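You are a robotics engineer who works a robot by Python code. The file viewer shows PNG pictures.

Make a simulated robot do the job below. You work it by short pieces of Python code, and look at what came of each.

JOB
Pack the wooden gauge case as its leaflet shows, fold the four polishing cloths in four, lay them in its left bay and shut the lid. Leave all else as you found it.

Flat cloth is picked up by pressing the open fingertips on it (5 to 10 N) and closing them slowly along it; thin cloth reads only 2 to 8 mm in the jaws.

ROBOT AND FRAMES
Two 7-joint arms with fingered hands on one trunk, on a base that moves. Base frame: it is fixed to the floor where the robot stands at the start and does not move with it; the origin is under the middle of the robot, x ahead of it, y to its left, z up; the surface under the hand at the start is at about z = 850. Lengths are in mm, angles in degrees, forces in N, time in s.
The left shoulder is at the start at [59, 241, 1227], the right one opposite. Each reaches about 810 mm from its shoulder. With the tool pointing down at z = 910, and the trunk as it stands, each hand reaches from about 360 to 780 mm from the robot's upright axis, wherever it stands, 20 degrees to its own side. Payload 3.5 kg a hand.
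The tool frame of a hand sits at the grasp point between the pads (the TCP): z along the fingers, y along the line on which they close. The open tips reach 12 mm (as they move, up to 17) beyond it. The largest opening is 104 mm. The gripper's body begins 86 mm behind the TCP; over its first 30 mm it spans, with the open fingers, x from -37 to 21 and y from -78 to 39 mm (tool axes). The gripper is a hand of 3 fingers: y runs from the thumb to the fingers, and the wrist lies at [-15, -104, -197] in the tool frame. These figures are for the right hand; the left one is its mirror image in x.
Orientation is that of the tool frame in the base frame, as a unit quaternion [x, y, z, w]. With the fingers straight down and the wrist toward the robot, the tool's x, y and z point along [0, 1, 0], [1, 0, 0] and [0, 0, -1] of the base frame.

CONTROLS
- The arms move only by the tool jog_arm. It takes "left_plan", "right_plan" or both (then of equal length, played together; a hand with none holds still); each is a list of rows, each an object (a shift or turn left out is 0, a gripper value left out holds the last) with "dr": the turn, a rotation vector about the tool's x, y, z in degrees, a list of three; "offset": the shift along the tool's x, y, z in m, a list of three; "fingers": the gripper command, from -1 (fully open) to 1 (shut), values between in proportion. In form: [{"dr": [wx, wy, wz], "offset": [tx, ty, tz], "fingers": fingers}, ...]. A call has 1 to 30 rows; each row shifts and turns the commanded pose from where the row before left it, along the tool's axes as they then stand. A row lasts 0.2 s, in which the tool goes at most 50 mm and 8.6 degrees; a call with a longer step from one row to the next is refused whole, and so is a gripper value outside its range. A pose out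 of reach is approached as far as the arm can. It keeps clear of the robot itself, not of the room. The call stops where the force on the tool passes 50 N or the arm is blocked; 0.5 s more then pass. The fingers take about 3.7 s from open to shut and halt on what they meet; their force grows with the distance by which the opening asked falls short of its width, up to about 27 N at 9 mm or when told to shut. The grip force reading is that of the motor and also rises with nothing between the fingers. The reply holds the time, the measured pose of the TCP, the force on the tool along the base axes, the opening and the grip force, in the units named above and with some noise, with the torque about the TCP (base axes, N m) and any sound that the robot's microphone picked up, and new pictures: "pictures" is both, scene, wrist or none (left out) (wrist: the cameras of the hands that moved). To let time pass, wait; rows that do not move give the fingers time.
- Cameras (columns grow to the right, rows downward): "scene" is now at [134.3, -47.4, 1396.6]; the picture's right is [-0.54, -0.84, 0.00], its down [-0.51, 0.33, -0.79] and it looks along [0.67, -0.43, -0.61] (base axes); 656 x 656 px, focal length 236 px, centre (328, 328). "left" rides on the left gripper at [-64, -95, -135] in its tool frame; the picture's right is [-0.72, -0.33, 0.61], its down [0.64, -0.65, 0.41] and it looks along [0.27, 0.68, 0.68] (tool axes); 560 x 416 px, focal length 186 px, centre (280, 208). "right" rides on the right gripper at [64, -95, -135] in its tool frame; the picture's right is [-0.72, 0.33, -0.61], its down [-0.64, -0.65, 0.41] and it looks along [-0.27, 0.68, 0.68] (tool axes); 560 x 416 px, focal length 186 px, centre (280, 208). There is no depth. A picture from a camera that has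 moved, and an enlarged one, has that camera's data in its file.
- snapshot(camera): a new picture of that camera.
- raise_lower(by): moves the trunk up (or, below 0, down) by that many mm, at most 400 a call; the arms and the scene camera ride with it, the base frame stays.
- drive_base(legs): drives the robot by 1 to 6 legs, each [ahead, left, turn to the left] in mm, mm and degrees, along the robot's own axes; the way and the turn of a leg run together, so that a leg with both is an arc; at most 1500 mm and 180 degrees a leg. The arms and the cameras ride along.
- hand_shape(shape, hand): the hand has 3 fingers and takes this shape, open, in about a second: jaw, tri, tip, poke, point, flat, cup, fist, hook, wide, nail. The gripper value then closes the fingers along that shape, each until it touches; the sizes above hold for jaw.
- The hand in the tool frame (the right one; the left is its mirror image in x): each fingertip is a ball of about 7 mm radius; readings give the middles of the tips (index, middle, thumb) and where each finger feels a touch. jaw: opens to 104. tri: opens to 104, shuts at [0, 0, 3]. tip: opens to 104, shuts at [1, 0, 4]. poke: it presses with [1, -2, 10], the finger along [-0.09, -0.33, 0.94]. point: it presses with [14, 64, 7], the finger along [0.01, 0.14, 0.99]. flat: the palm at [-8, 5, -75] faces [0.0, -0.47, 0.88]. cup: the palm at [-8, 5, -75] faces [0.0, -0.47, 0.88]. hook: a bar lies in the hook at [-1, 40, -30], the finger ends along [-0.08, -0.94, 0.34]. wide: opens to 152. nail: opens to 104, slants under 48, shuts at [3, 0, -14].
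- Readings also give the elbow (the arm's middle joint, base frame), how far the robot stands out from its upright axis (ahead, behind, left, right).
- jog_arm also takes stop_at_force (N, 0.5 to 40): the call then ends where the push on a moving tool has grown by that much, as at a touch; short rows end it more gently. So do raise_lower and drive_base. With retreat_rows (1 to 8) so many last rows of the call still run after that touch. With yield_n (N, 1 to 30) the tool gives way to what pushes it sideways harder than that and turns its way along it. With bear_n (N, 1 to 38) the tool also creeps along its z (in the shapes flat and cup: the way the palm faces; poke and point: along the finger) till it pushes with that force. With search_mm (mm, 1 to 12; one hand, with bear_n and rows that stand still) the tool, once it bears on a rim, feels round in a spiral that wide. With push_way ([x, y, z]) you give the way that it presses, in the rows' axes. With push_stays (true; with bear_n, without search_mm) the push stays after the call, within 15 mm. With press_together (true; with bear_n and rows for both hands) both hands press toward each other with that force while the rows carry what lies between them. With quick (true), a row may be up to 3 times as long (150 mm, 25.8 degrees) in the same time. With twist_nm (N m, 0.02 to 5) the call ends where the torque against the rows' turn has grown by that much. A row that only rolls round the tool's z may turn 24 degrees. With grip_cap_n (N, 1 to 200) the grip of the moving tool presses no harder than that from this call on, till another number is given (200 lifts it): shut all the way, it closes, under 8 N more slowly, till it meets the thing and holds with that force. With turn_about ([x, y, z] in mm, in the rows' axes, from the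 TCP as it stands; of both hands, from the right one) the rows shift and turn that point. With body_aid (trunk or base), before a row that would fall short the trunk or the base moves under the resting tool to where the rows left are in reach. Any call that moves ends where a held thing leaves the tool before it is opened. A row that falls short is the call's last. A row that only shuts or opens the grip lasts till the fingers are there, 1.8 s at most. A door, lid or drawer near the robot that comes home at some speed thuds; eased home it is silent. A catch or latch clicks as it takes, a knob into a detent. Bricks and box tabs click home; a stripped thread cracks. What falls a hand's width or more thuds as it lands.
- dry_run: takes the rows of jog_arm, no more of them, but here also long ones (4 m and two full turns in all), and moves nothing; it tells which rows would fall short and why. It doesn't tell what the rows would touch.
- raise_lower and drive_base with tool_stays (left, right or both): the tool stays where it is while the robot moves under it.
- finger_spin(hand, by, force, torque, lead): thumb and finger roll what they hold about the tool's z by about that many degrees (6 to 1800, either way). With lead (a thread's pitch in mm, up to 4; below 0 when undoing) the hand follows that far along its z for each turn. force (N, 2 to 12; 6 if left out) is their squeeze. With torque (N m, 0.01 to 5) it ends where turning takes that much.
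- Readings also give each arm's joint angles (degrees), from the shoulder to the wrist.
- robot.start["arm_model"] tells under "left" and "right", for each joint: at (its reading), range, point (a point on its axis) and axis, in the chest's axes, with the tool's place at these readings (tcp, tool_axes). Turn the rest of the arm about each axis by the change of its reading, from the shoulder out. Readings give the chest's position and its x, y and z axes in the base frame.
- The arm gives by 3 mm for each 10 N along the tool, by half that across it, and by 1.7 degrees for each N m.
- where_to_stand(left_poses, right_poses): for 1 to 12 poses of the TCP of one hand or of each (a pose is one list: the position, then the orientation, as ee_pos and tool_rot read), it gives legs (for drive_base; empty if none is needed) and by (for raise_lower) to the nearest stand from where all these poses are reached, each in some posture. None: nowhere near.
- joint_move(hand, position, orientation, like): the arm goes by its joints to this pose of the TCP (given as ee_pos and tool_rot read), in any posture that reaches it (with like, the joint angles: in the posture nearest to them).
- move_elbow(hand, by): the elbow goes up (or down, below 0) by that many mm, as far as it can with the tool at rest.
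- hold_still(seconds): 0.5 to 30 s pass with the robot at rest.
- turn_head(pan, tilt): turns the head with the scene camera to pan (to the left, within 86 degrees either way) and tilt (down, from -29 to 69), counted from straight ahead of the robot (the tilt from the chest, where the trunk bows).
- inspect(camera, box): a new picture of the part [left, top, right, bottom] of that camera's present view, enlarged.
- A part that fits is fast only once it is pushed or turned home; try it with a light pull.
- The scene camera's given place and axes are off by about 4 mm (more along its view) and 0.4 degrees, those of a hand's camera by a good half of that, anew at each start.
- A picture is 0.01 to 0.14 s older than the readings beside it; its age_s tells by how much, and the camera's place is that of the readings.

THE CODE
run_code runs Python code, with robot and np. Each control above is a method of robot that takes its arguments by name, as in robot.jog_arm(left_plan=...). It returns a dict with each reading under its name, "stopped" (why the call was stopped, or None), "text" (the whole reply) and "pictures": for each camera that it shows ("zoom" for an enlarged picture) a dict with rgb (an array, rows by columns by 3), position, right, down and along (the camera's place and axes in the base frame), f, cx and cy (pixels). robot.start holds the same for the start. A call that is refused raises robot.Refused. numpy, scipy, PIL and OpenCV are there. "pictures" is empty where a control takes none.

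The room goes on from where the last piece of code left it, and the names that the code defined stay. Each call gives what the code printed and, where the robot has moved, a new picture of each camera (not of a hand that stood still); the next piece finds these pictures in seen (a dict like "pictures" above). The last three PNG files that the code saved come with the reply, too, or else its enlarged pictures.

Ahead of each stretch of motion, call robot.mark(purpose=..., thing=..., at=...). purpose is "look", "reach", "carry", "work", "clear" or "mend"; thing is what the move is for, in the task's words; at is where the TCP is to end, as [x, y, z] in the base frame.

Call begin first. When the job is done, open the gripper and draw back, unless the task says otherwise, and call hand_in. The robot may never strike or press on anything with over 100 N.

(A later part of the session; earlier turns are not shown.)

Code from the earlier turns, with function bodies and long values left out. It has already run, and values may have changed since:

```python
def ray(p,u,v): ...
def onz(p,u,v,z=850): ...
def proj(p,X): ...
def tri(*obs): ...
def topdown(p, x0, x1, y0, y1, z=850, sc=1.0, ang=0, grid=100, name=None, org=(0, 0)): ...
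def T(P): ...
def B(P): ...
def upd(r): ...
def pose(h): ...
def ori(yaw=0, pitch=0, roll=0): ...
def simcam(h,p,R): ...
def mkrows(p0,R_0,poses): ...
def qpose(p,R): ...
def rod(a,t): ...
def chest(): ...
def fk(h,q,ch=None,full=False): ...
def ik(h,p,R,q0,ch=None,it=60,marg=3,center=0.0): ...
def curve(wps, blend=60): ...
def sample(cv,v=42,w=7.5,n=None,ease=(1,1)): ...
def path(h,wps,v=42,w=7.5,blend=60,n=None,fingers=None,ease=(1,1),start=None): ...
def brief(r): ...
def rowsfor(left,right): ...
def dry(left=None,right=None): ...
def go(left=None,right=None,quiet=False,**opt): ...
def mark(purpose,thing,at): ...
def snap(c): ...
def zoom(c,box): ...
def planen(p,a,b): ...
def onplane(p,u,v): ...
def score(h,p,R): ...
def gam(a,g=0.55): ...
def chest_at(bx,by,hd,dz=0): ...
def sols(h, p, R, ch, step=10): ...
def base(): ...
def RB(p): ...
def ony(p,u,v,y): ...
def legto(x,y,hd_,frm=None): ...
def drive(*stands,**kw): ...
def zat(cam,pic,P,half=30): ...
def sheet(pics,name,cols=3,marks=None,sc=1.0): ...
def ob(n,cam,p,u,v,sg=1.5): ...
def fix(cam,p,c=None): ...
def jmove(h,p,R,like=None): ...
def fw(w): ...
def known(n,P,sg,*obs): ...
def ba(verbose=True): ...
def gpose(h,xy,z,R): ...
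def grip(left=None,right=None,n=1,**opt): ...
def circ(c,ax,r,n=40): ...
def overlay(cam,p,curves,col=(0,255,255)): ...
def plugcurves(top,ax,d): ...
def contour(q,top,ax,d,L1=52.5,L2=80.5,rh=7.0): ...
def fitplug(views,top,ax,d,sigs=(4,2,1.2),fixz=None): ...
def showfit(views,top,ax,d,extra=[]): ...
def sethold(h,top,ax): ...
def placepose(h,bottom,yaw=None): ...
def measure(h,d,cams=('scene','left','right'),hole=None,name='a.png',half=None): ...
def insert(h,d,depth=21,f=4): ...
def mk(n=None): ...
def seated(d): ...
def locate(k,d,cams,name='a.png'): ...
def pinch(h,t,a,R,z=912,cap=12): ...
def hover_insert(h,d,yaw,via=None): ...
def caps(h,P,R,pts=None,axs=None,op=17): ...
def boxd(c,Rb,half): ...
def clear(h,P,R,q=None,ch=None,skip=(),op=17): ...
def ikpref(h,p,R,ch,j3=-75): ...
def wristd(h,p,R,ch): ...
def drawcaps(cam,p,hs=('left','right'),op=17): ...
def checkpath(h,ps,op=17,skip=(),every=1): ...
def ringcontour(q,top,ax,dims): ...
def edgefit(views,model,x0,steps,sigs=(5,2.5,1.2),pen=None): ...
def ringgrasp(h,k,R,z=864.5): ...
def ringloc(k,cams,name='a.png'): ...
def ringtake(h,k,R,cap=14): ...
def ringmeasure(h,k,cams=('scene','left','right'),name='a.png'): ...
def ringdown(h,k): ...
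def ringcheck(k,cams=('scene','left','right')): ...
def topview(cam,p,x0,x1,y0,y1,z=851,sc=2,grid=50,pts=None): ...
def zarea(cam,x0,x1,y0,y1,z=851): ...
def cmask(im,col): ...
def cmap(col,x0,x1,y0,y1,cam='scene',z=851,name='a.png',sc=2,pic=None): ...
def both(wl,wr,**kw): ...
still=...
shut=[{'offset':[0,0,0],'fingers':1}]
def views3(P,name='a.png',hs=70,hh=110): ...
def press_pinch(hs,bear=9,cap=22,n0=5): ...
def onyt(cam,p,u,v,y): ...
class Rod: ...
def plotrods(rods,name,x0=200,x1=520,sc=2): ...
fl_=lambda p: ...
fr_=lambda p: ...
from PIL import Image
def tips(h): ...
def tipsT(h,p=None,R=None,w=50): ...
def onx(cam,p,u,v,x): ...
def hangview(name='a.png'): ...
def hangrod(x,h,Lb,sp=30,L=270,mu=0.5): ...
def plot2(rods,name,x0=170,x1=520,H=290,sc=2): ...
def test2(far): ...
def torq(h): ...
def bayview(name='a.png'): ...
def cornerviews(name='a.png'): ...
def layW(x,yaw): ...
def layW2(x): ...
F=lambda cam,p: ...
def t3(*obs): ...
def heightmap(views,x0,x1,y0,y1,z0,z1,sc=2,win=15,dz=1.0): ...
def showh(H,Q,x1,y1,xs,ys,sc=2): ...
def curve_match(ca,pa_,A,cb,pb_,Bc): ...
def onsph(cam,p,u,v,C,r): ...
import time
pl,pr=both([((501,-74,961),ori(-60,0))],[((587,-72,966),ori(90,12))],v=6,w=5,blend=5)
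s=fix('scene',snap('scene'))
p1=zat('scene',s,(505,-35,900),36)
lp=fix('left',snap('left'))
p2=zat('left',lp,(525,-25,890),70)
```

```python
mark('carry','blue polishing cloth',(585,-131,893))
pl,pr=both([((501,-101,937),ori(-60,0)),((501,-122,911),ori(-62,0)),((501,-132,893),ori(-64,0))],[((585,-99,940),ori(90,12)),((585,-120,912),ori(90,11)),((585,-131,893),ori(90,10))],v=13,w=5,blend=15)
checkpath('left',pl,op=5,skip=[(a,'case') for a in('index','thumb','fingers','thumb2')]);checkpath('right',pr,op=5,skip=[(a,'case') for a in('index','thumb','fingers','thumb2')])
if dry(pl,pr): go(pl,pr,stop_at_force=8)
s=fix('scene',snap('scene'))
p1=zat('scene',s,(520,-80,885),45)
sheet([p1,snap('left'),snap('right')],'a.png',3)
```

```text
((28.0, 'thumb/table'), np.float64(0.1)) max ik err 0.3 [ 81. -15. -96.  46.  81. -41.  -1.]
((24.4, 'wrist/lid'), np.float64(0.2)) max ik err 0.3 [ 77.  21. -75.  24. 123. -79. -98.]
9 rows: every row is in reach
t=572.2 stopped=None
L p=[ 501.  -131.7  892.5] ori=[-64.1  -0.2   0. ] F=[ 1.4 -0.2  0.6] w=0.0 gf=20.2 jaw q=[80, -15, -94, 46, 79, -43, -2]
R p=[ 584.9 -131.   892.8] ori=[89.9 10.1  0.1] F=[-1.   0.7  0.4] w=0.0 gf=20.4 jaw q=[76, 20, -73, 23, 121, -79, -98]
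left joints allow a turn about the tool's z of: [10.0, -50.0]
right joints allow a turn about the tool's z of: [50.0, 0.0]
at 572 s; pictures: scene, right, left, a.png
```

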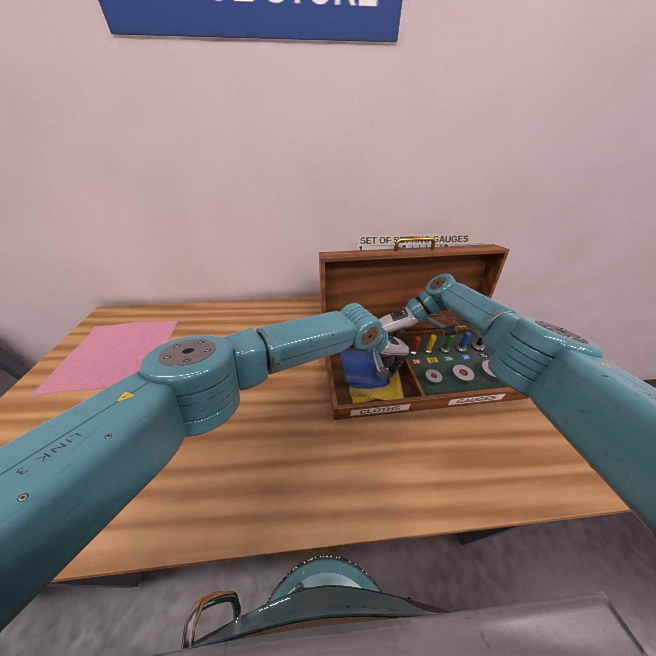

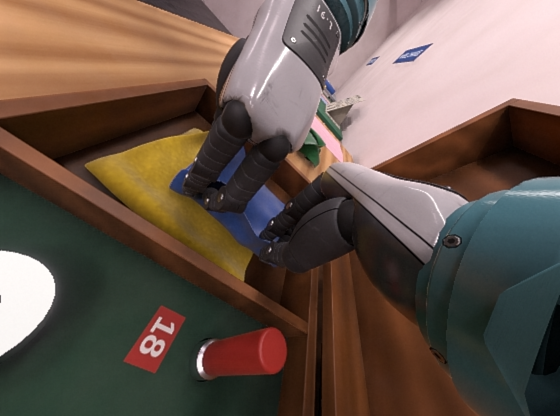

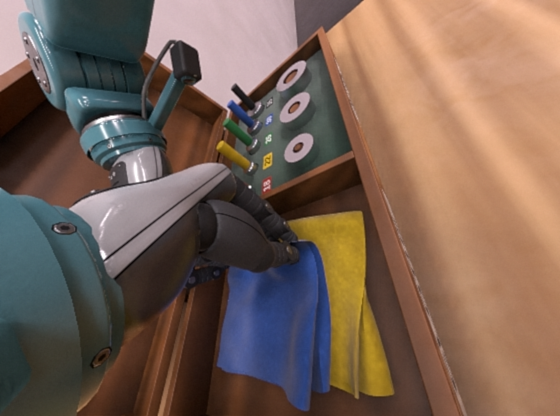

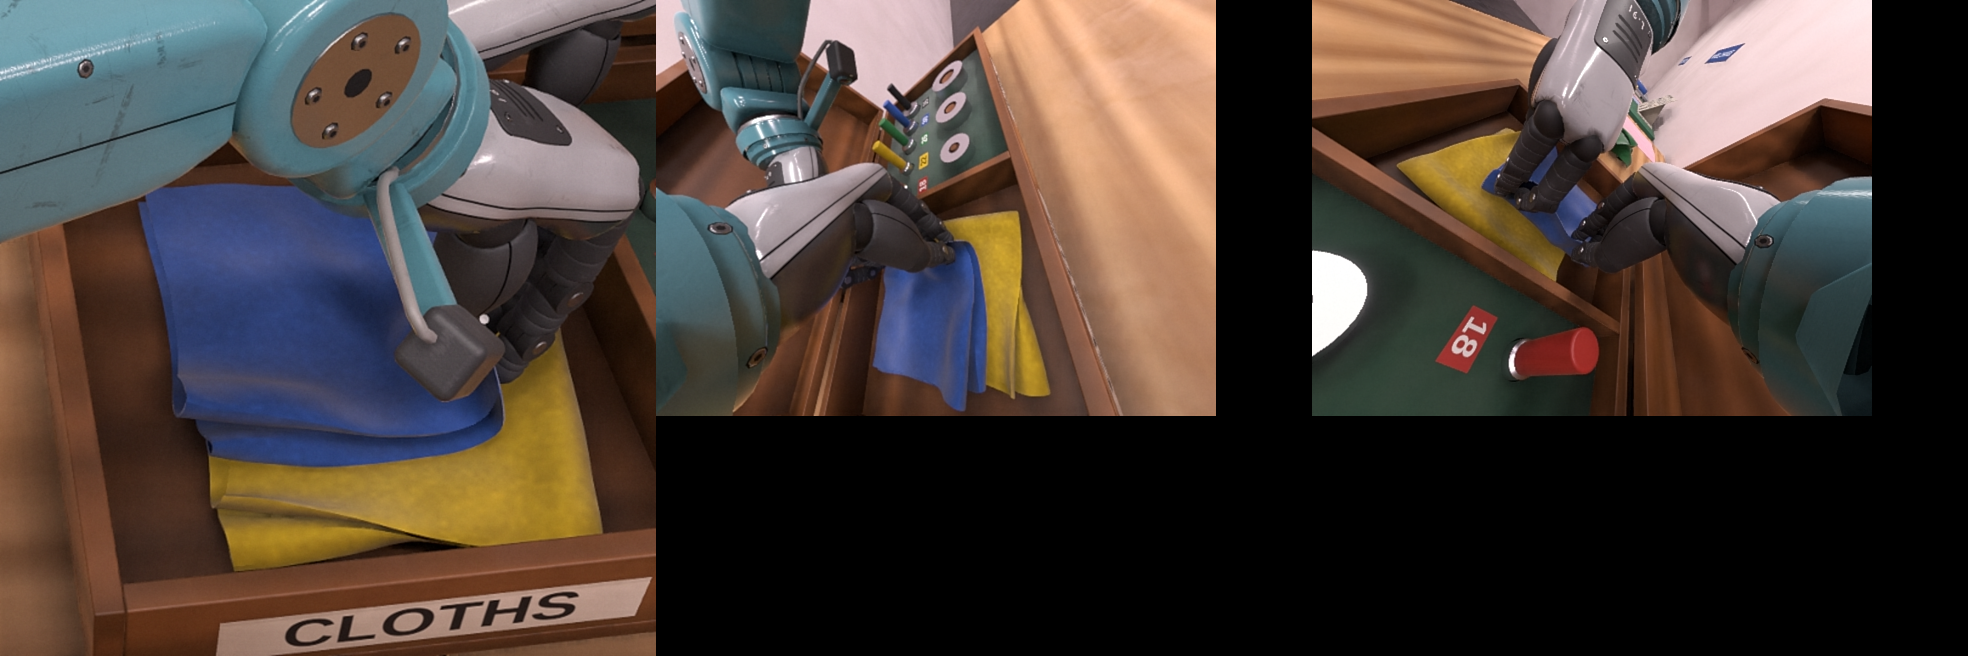

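```python
mark('clear','blue polishing cloth',(560,-135,972))
grip(fw(20),fw(20))
pl,pr=both([((499,-132,930),ori(-64,0)),((480,-60,975),ori(-50,0))],[((583,-132,930),ori(90,8)),((560,-138,975),ori(80,4))],v=20,w=6,blend=20)
checkpath('left',pl,op=10,skip=[(a,'case') for a in('index','thumb','fingers','thumb2')]);checkpath('right',pr,op=10,skip=[(a,'case') for a in('index','thumb','fingers','thumb2')])
if dry(pl,pr): go(pl,pr)
s=fix('scene',snap('scene'))
p1=zat('scene',s,(520,-80,885),45)
sheet([p1,snap('left'),snap('right')],'a.png',3)
```

```text
t=573.4 stopped=None
L p=[ 500.8 -131.5  892.2] ori=[-64.   -0.2   0. ] F=[-0.1  0.5  0.4] w=19.8 gf=0.1 jaw q=[80, -15, -94, 46, 79, -43, -2]
R p=[ 585.  -131.2  892.9] ori=[90.  10.2  0.1] F=[0.3 0.2 0.6] w=22.0 gf=0.0 jaw q=[76, 20, -73, 23, 121, -80, -98]
left_mean force: [0.45, 0.05, 0.49]
right_mean force: [0.12, 0.27, 0.53]
left joints allow a turn about the tool's z of: [10.0, -50.0]
right joints allow a turn about the tool's z of: [50.0, 0.0]
((35.9, 'thumb/table'), np.float64(0.1)) max ik err 0.1 [ 92.   4. -96.  84.  64. -53.  39.]
((24.6, 'wrist/lid'), np.float64(0.0)) max ik err 0.1 [ 82.  41. -77.  68. 114. -67. -62.]
8 rows: every row is in reach
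t=575.4 stopped=None
L p=[480.3 -59.5 975.6] ori=[-50.1   0.1  -0.2] F=[ 0.3 -0.3 -0.6] w=20.1 gf=0.0 jaw q=[88, 4, -91, 84, 61, -56, 36]
R p=[ 559.6 -137.8  975.4] ori=[80.1  3.8  0. ] F=[ 1.4 -0.3  0.1] w=21.7 gf=0.1 jaw q=[83, 41, -80, 68, 116, -66, -63]
left joints allow a turn about the tool's z of: [70.0, -80.0]
right joints allow a turn about the tool's z of: [210.0, -40.0]
at 575 s; pictures: scene, right, left, a.png
```

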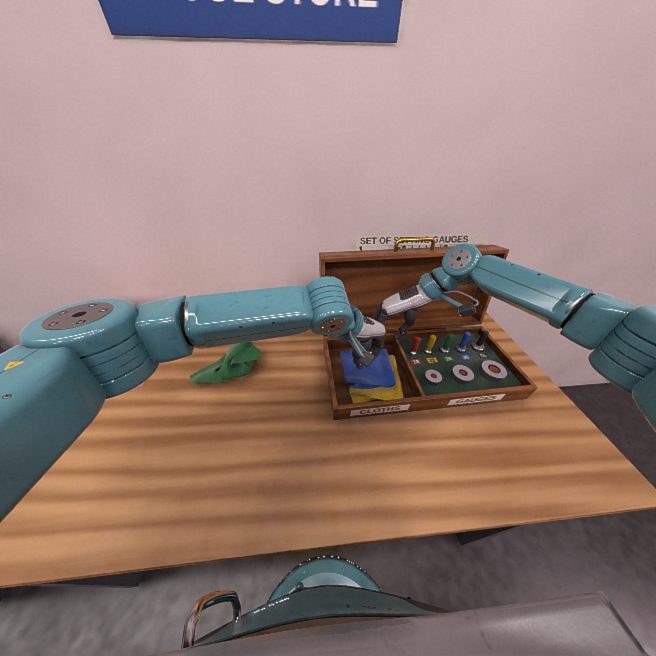

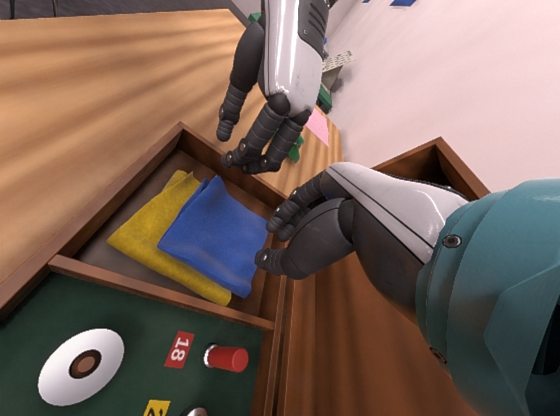

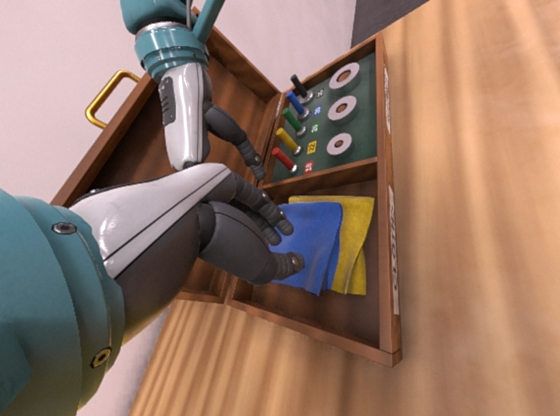

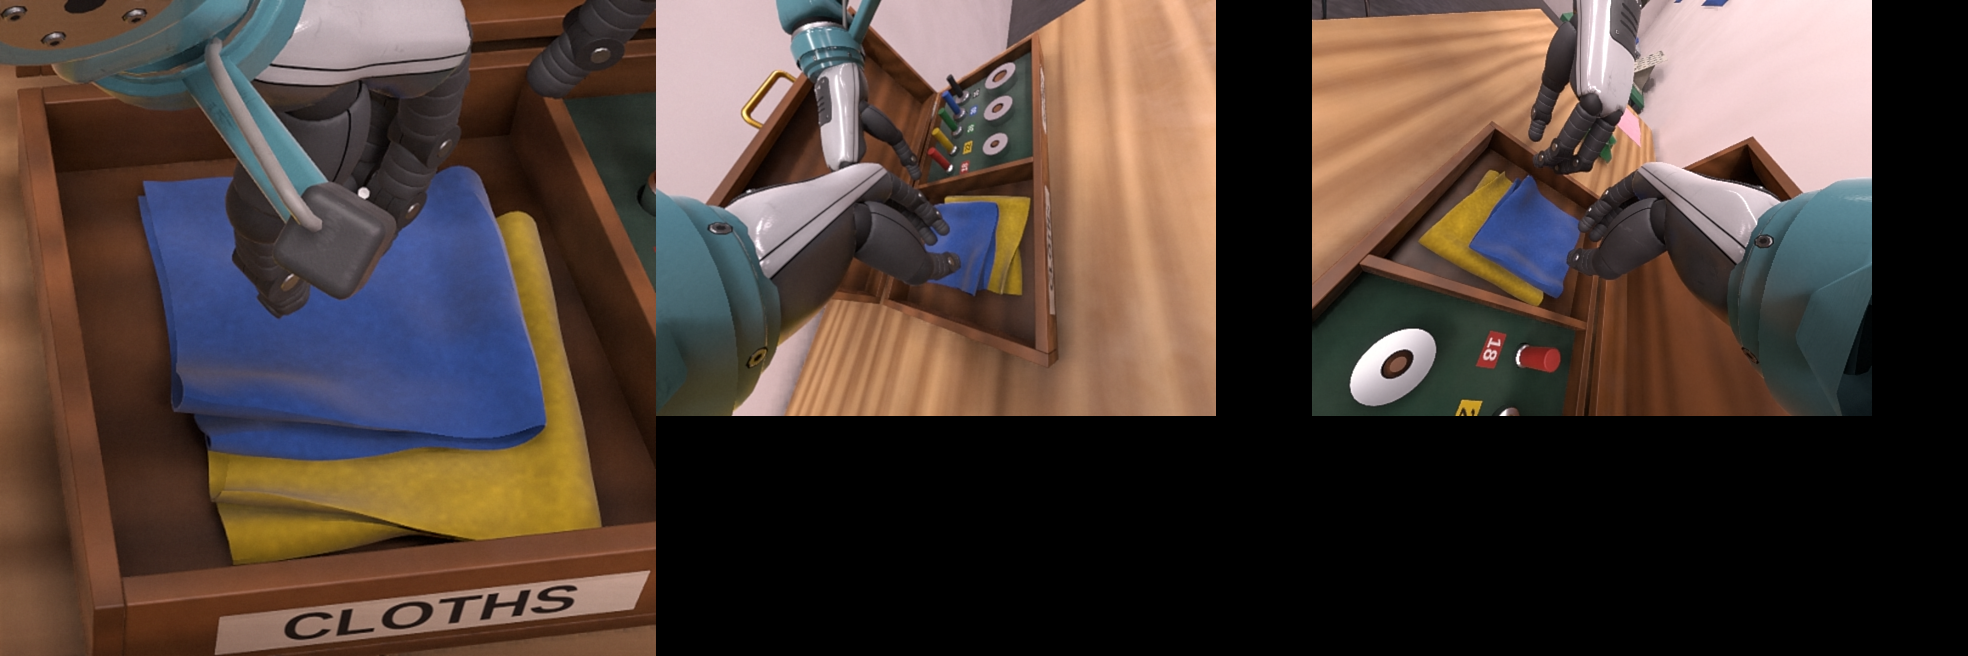

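```python
s=fix('scene',snap('scene'))
gS=zoom('scene',[185,322,270,407])
Image.fromarray(gS['rgb']).resize((1312,1312),Image.LANCZOS).save('a.png')
Image.fromarray(topview('scene',gS,510,720,190,420,865,4,25)).save('b.png')
```

```text
at 575 s; pictures: a.png, b.png
```

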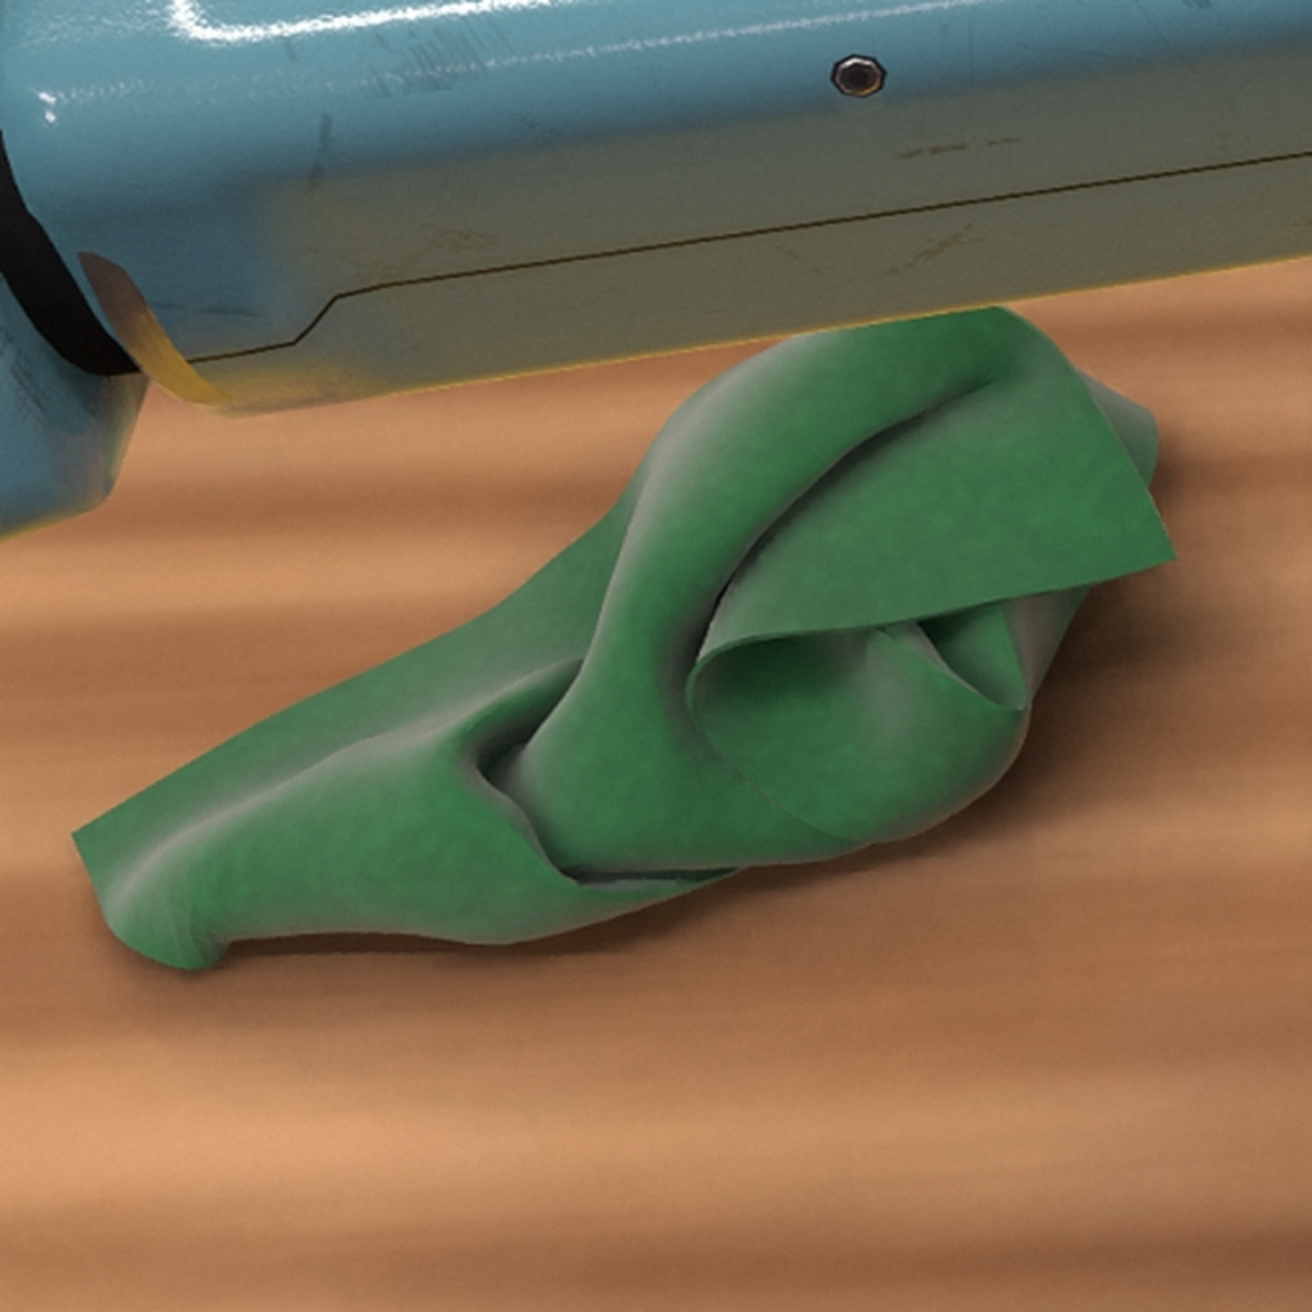

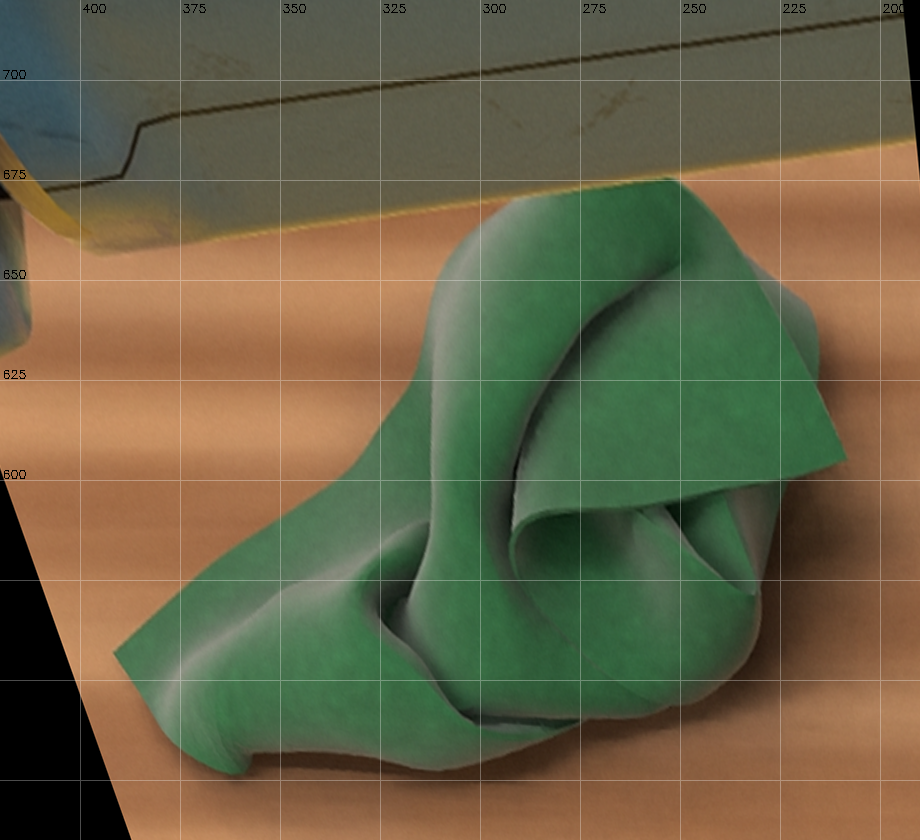

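```python
mark('reach','green polishing cloth',(592,222,888))
pl,pr=both([((440,180,1000),ori(-20)),((420,440,1000),ori(0))],[((510,-20,985),ori(45,10)),((490,130,965),ori(18,35)),((515,205,935),ori(12,48))],v=45,w=8,blend=80,fr=fw(36),fl=fw(40))
checkpath('left',pl,op=20);checkpath('right',pr,op=18)
print([round(np.linalg.norm(a[0]-b[0])) for a,b in zip(pl,pr)])
ok=dry(pl,pr)
```

```text
((64.6, 'thumb/case'), np.float64(0.0)) max ik err 0.0 [ 89.  89. -90. 128.  59. -57.  48.]
((52.4, 'thumb/table'), np.float64(0.0)) max ik err 0.1 [ 55.  -3. -93.  82. -37. -76.  94.]
[116, 126, 138, 152, 166, 180, 193, 205, 221, 240, 247, 257, 262]
13 rows: every row is in reach
at 575 s; pictures: scene
```

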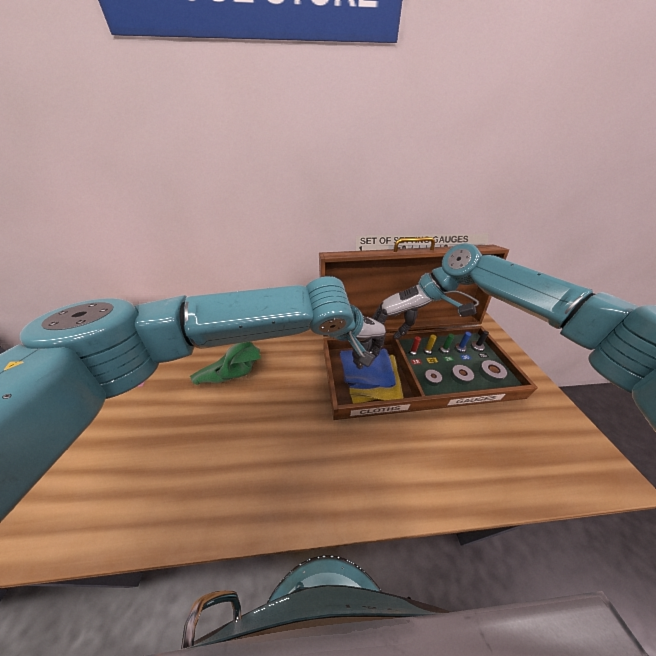

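```python
r=go(pl,pr);print(T(r['right_elbow']),T(r['left_elbow']))
s=fix('scene',snap('scene'));rp=fix('right',snap('right'));lp=fix('left',snap('left'))
Cg=np.array([590,225,885.])
p1=zat('scene',s,Cg,22);p2=zat('right',rp,Cg,50);p3=zat('left',lp,Cg,40)
sheet([p1,p2,p3],'a.png',3)
```

```text
t=578.5 stopped=None
L p=[418.9 439.4 999.7] ori=[ 0.2  0.2 -0.1] F=[ 0.2 -0.9  0.3] w=39.1 gf=0.0 jaw q=[87, 89, -88, 128, 59, -57, 48]
R p=[515.6 205.6 935.2] ori=[12.2 48.3 -0.1] F=[ 0.9 -0.5  0.3] w=36.9 gf=0.1 jaw q=[56, -3, -93, 82, -37, -76, 94]
left joints allow a turn about the tool's z of: [210.0, -120.0]
right joints allow a turn about the tool's z of: [30.0, -120.0]
[ 276.9 -129.4 1033. ] [  79.7  605.9 1225. ]
at 578 s; pictures: scene, right, left, a.png
```

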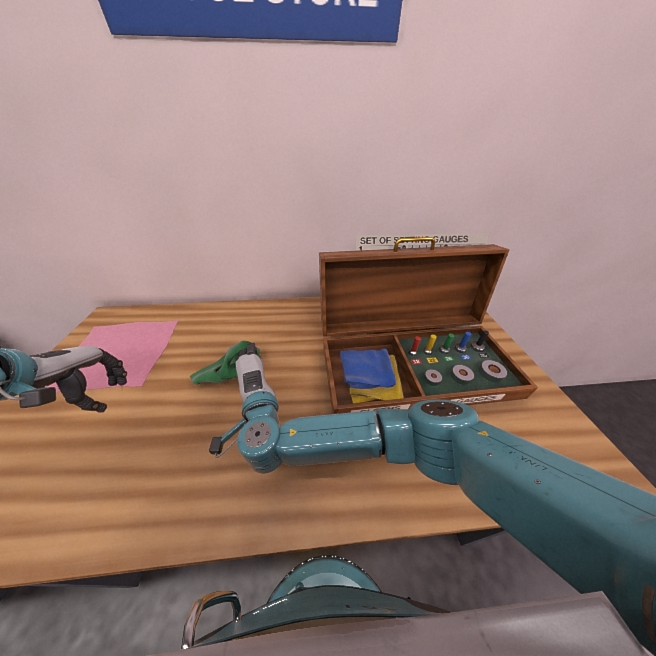

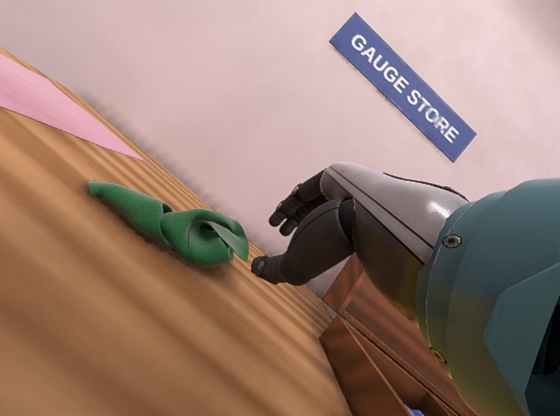

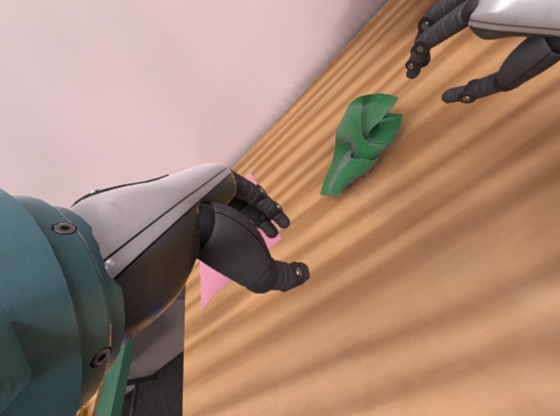

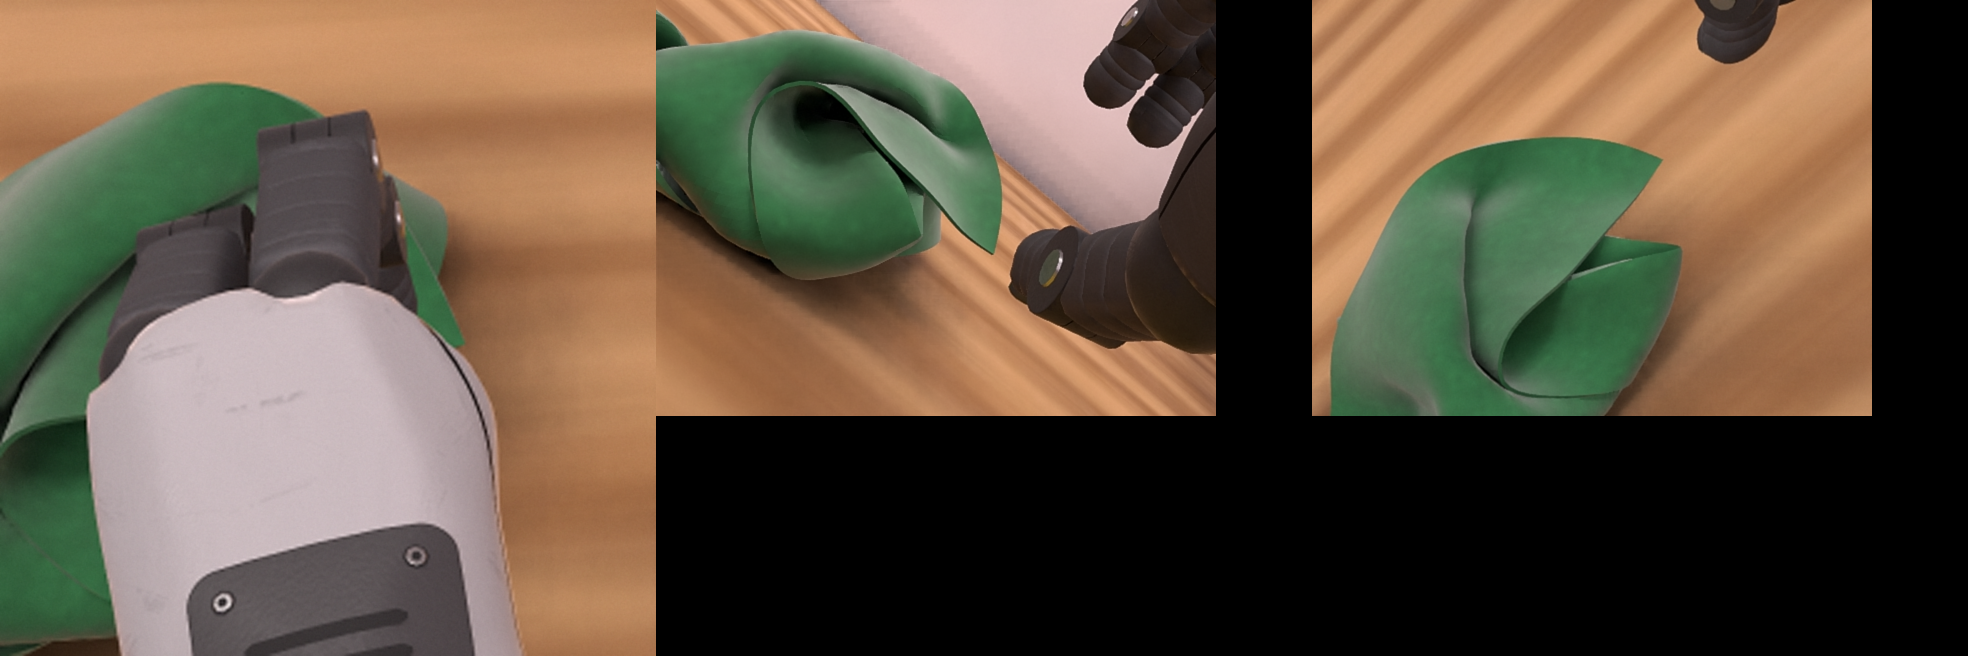

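```python
print('corner',t3(('scene',gS,587.5,280),('right',p2,337,254),('left',p3,351,160)))
print('near edge');curve_match('left',p3,[(335,185),(315,210),(290,240),(260,277),(220,315),(192,350)],'right',p2,[(337,254),(300,225),(270,194),(235,158),(205,120),(180,92),(150,82),(115,95),(97,130)])
print('right edge');curve_match('left',p3,[(325,150),(295,142),(255,137),(200,140)],'right',p2,[(337,254),(344,215),(345,180),(335,140),(315,103),(285,78)])
print('fold tip',t3(('scene',gS,510,354),('right',p2,264,236),('left',p3,369,246)))
print('fold edge');curve_match('scene',gS,[(503,305),(510,335),(485,345),(462,318)],'left',p3,[(295,237),(369,246),(320,260),(265,276)])
```

```text
corner (array([587.5, 202.9, 885.1]), [0.5, 0.6, 0.6])
near edge
(335, 185) [582.1 213.3 886.8] [0.1 0.1] [312. 235.]
(315, 210) [577.7 223.5 888.6] [0.1 0.1] [288. 212.]
(290, 240) [572.8 235.6 891. ] [0.2 0.2] [260. 184.]
(260, 277) [564.8 251.3 895.5] [0. 0.] [222. 142.]
(220, 315) [559.4 268.2 900. ] [0.1 0.1] [181.  93.]
(192, 350) [562.  278.1 894. ] [0. 0.] [141.  85.]
right edge
(325, 150) [601.3 201.6 882.8] [0. 0.] [338. 251.]
(295, 142) [613.3 202.6 883.5] [0. 0.] [340. 238.]
(255, 137) [645.4 196.1 870.3] [0. 0.] [337. 252.]
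(200, 140) [616.8 228.3 908.5] [0. 0.] [332. 134.]
fold tip (array([554.8, 225.1, 885.5]), [0.3, 0.4, 0.4])
fold edge
(503, 305) [577.4 230.9 885.3] [0. 0.] [297. 237.]
(510, 335) [570.  228.9 877.4] [0. 0.] [325. 258.]
(485, 345) [556.6 232.9 888.8] [0. 0.] [339. 255.]
(462, 318) [559.7 238.7 900. ] [0. 0.] [306. 238.]
at 578 s; pictures: none, as the robot has not moved
```

```python
Rr=ori(24,52,0);G=np.array([597,222,890.]);hd=np.array([np.cos(np.radians(24)),np.sin(np.radians(24)),0])
pr=path('right',[(G-hd*48+[0,0,3],Rr),(G,Rr)],v=18,w=6,blend=20,fingers=fw(30))
checkpath('right',pr,op=15)
if dry(right=pr): r=go(right=pr);print(T(r['right_elbow']))
s=fix('scene',snap('scene'));rp=fix('right',snap('right'));lp=fix('left',snap('left'))
p2=zat('right',rp,G,50);p3=zat('left',lp,G,35)
sheet([p2,p3],'a.png',2)
```

```text
((8.3, 'wrist/table'), np.float64(0.0)) max ik err 0.1 [ 59.  -8. -97.  51. -50. -48. 120.]
8 rows: every row is in reach
t=580.4 stopped=None
L p=[419.  439.6 999.5] ori=[0.3 0.2 0. ] F=[ 0.2 -0.6  0.4] w=39.1 gf=0.1 jaw q=[87, 89, -88, 128, 58, -57, 48]
R p=[596.8 221.6 889.6] ori=[23.8 52.   0.1] F=[ 0.7 -0.5  0.4] w=29.6 gf=0.1 jaw q=[57, -8, -93, 51, -53, -46, 119]
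right joints allow a turn about the tool's z of: [30.0, -90.0]
[ 278.9 -104.9 1044. ]
at 580 s; pictures: scene, right, a.png
```

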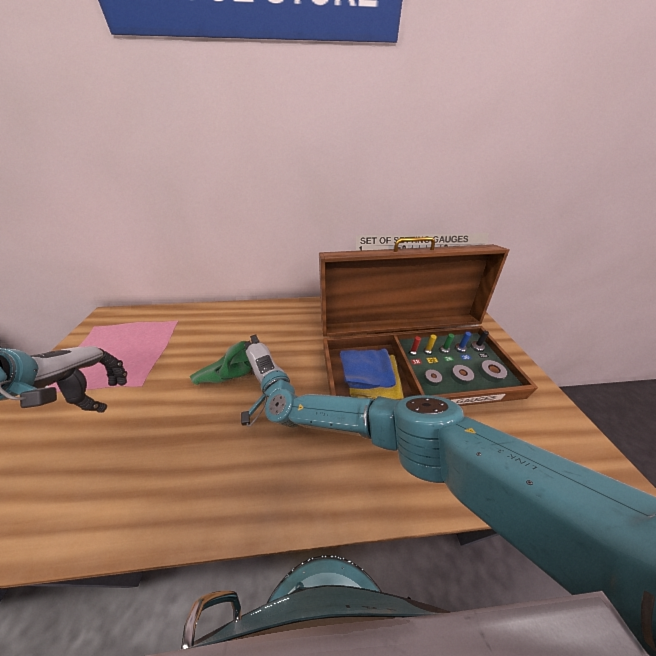

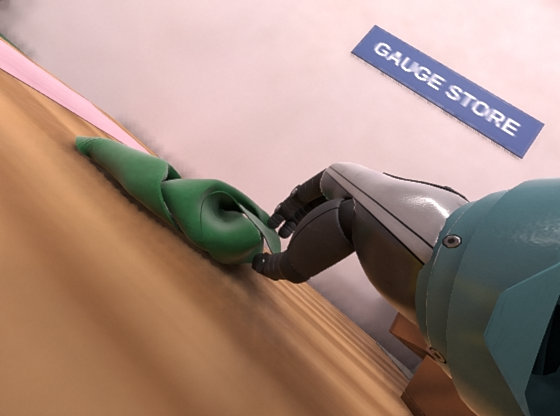

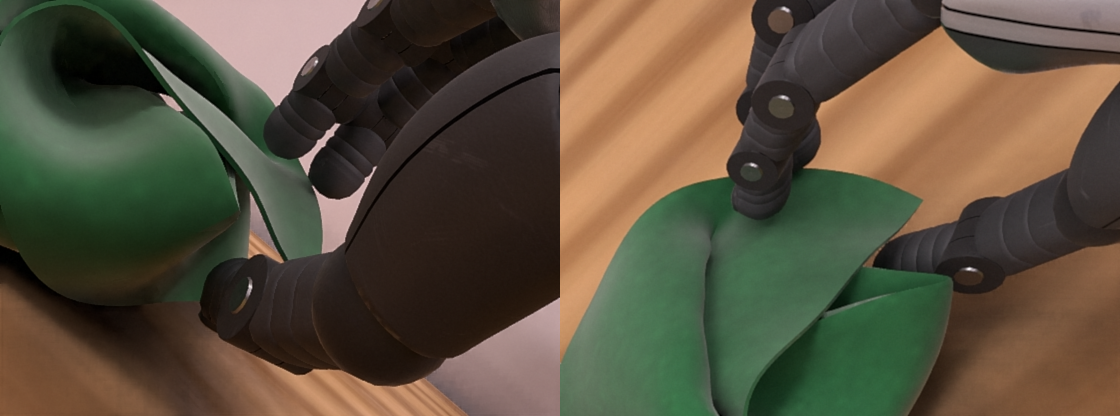

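```python
r=upd(robot.jog_arm(right_plan=shut+still,grip_cap_n=18));brief(r)
mark('work','green polishing cloth',(401,10,1290))
pr=path('right',[((590,225,960),ori(22,40,0)),((560,240,1120),ori(25,10,-5)),((500,190,1250),ori(45,0,-15)),((401,10,1290),ori(65,0,-26))],v=42,w=8,blend=90)
checkpath('right',pr,op=5)
if dry(right=pr):
    go(right=pr[:3]);
    p2=snap('right');p3=snap('left');sheet([p2,p3],'a.png',2)
```

```text
t=582.8 stopped=None
L p=[418.9 439.5 999.6] ori=[0.3 0.2 0. ] F=[ 0.2 -0.5  0.4] w=39.1 gf=0.0 jaw q=[87, 89, -88, 128, 58, -57, 48]
R p=[596.5 221.1 889.8] ori=[23.6 52.   0.2] F=[ 0.5 -0.4  0.2] w=0.0 gf=18.4 jaw q=[57, -8, -93, 51, -53, -46, 119]
left_mean force: [0.03, -0.47, 0.32]
right_mean force: [0.22, -0.57, 0.42]
right joints allow a turn about the tool's z of: [30.0, -90.0]
((35.3, 'thumb/table'), np.float64(0.1)) max ik err 0.2 [ 103.   19.  -44.  114.   77. -108.   13.]
16 rows: every row is in reach
t=583.8 stopped=None
L p=[418.8 439.7 999.5] ori=[ 0.3  0.2 -0.1] F=[0.1 0.8 0.1] w=39.1 gf=0.0 jaw q=[87, 89, -88, 128, 58, -57, 48]
R p=[586.2 226.8 980. ] ori=[22.5 38.  -0.3] F=[ 0.6 -0.4 -0.2] w=0.0 gf=18.0 jaw q=[68, -3, -85, 74, -11, -56, 81]
right joints allow a turn about the tool's z of: [50.0, -110.0]
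at 584 s; pictures: scene, right, a.png
```

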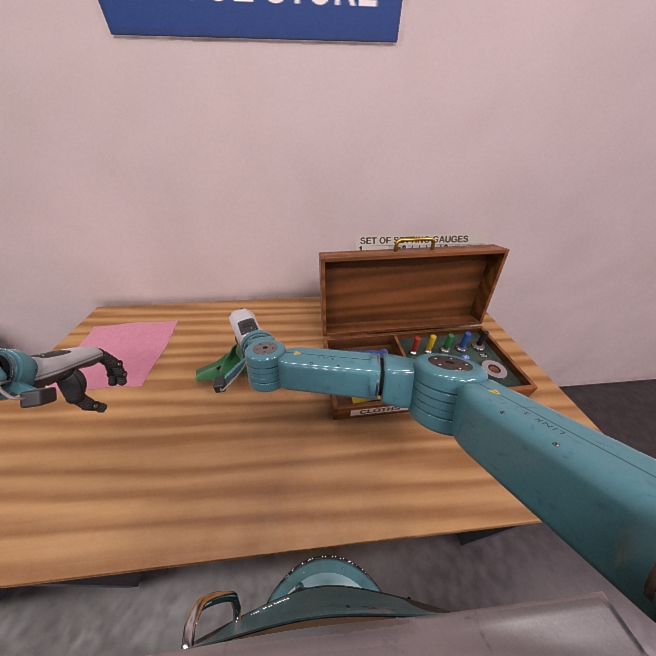

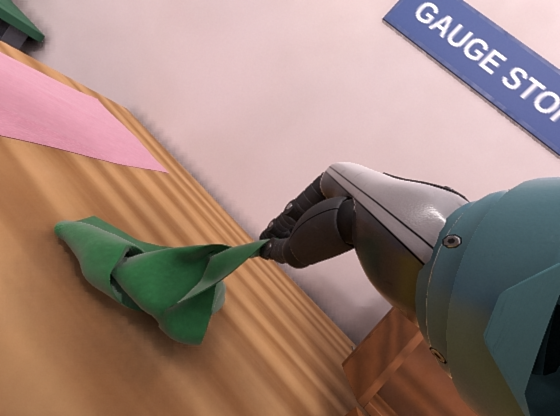

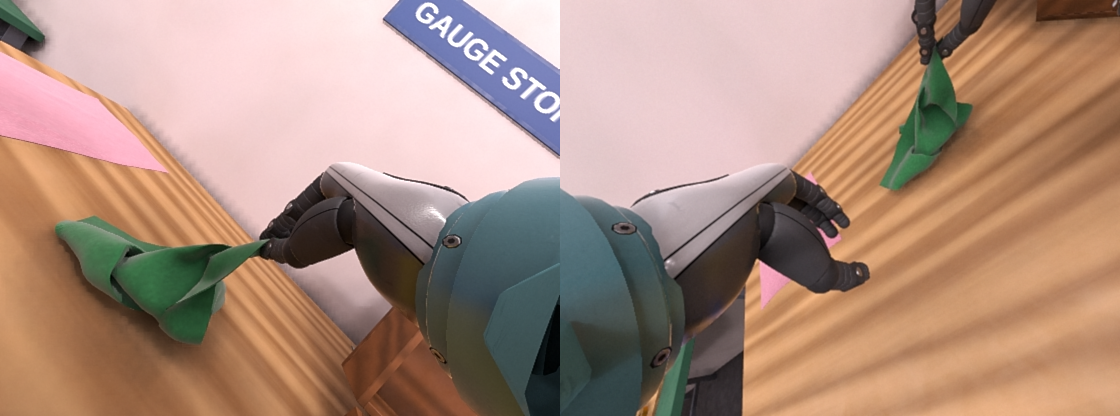

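```python
pr=path('right',[((560,240,1120),ori(25,10,-5)),((500,190,1255),ori(45,0,-15)),((401,20,1290),ori(65,0,-26))],v=42,w=8,blend=90)
if dry(right=pr):
    go(right=pr)
    mark('work','green polishing cloth',(205,159,1290))
    r=drive((-205,205,0))
upd(robot.hold_still(seconds=2))
s=fix('scene',snap('scene'));P=pose('right')[0]
p1=zat('scene',s,P-[0,0,170],110)
sheet([p1,snap('right'),snap('left')],'a.png',3)
```

```text
14 rows: every row is in reach
t=587.4 stopped=None
L p=[419.  439.6 999.5] ori=[0.3 0.2 0. ] F=[ 0.8  0.5 -0.1] w=39.1 gf=0.1 jaw q=[87, 89, -88, 128, 59, -57, 48]
R p=[ 401.4   21.6 1290.7] ori=[ 64.7  -0.3 -26. ] F=[ 1.2  0.2 -0.3] w=0.0 gf=18.5 jaw q=[127, 30, -72, 113, 92, -82, 16]
right joints allow a turn about the tool's z of: [180.0, -160.0]
t=589.5 stopped=None
L p=[214.2 575.2 999.6] ori=[ 0.2  0.2 -0.1] F=[ 0.1  0.  -0.1] w=39.1 gf=0.1 jaw q=[87, 89, -88, 128, 59, -57, 48]
R p=[ 195.7  157.3 1290.9] ori=[ 64.6  -0.3 -26. ] F=[ 1.6 -0.  -0.4] w=0.0 gf=18.5 jaw q=[127, 30, -72, 113, 92, -82, 16]
base [-213.4  200.1    0.1]
at 592 s; pictures: scene, right, left, a.png
```

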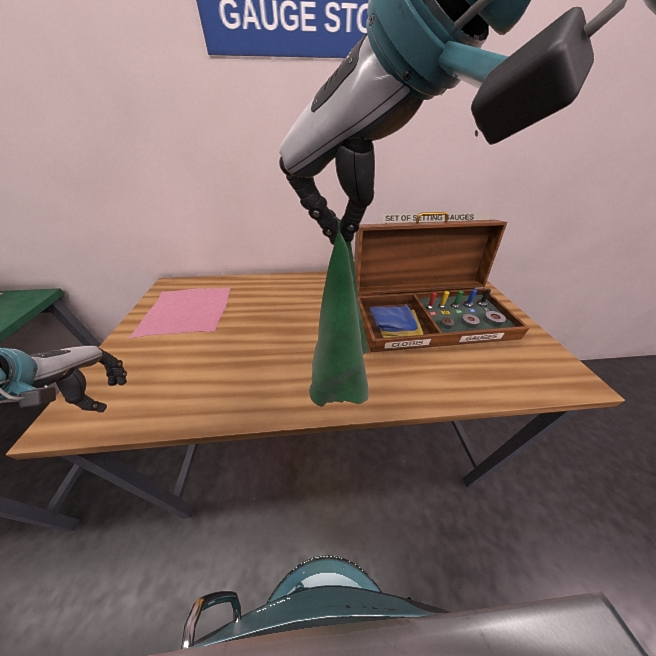

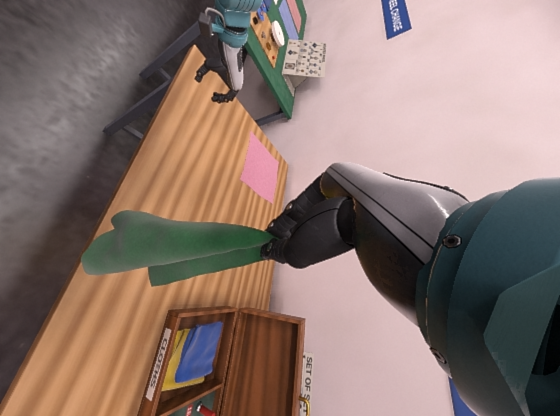

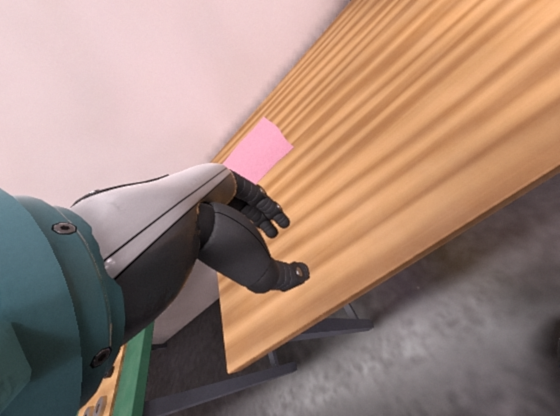

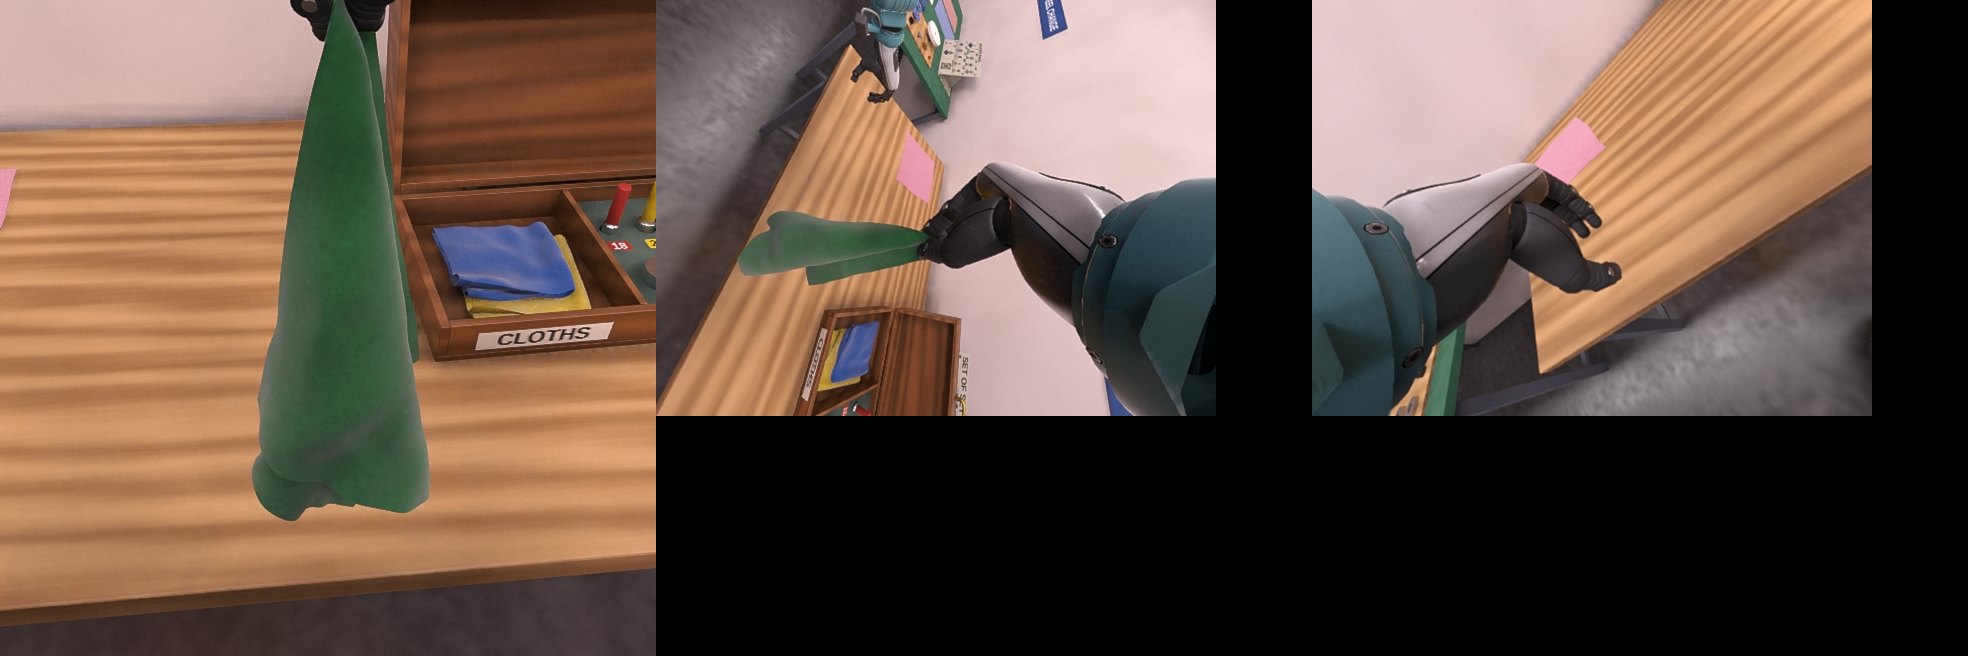

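```python
mark('reach','green polishing cloth',(230,190,1070))
pl=path('left',[((255,420,1040),ori(-12,0,-40)),((275,285,1080),ori(-30,0,-78))],v=42,w=8,blend=60,fingers=fw(36))
checkpath('left',pl,op=20)
if dry(left=pl): go(left=pl)
upd(robot.hold_still(seconds=1))
s=fix('scene',snap('scene'));lp=fix('left',snap('left'))
p3=zat('left',lp,(205,170,1060),95)
Image.fromarray(p3['rgb']).resize((1120,832)).save('a.png')
```

```text
((137.9, 'thumb/table'), np.float64(0.0)) max ik err 0.2 [ 68.  48. -71.  87. 152. -46.  -3.]
13 rows: every row is in reach
t=595.6 stopped=None
L p=[ 275.8  284.9 1079.9] ori=[-30.    0.  -78.1] F=[ 1.5  0.4 -2. ] w=36.9 gf=0.1 jaw q=[63, 46, -63, 87, 145, -49, 2]
R p=[ 195.8  156.9 1290.6] ori=[ 64.6  -0.3 -26. ] F=[ 1.8 -0.1 -0.3] w=0.0 gf=18.0 jaw q=[127, 30, -72, 113, 92, -82, 16]
left joints allow a turn about the tool's z of: [80.0, -130.0]
at 597 s; pictures: scene, left, a.png
```

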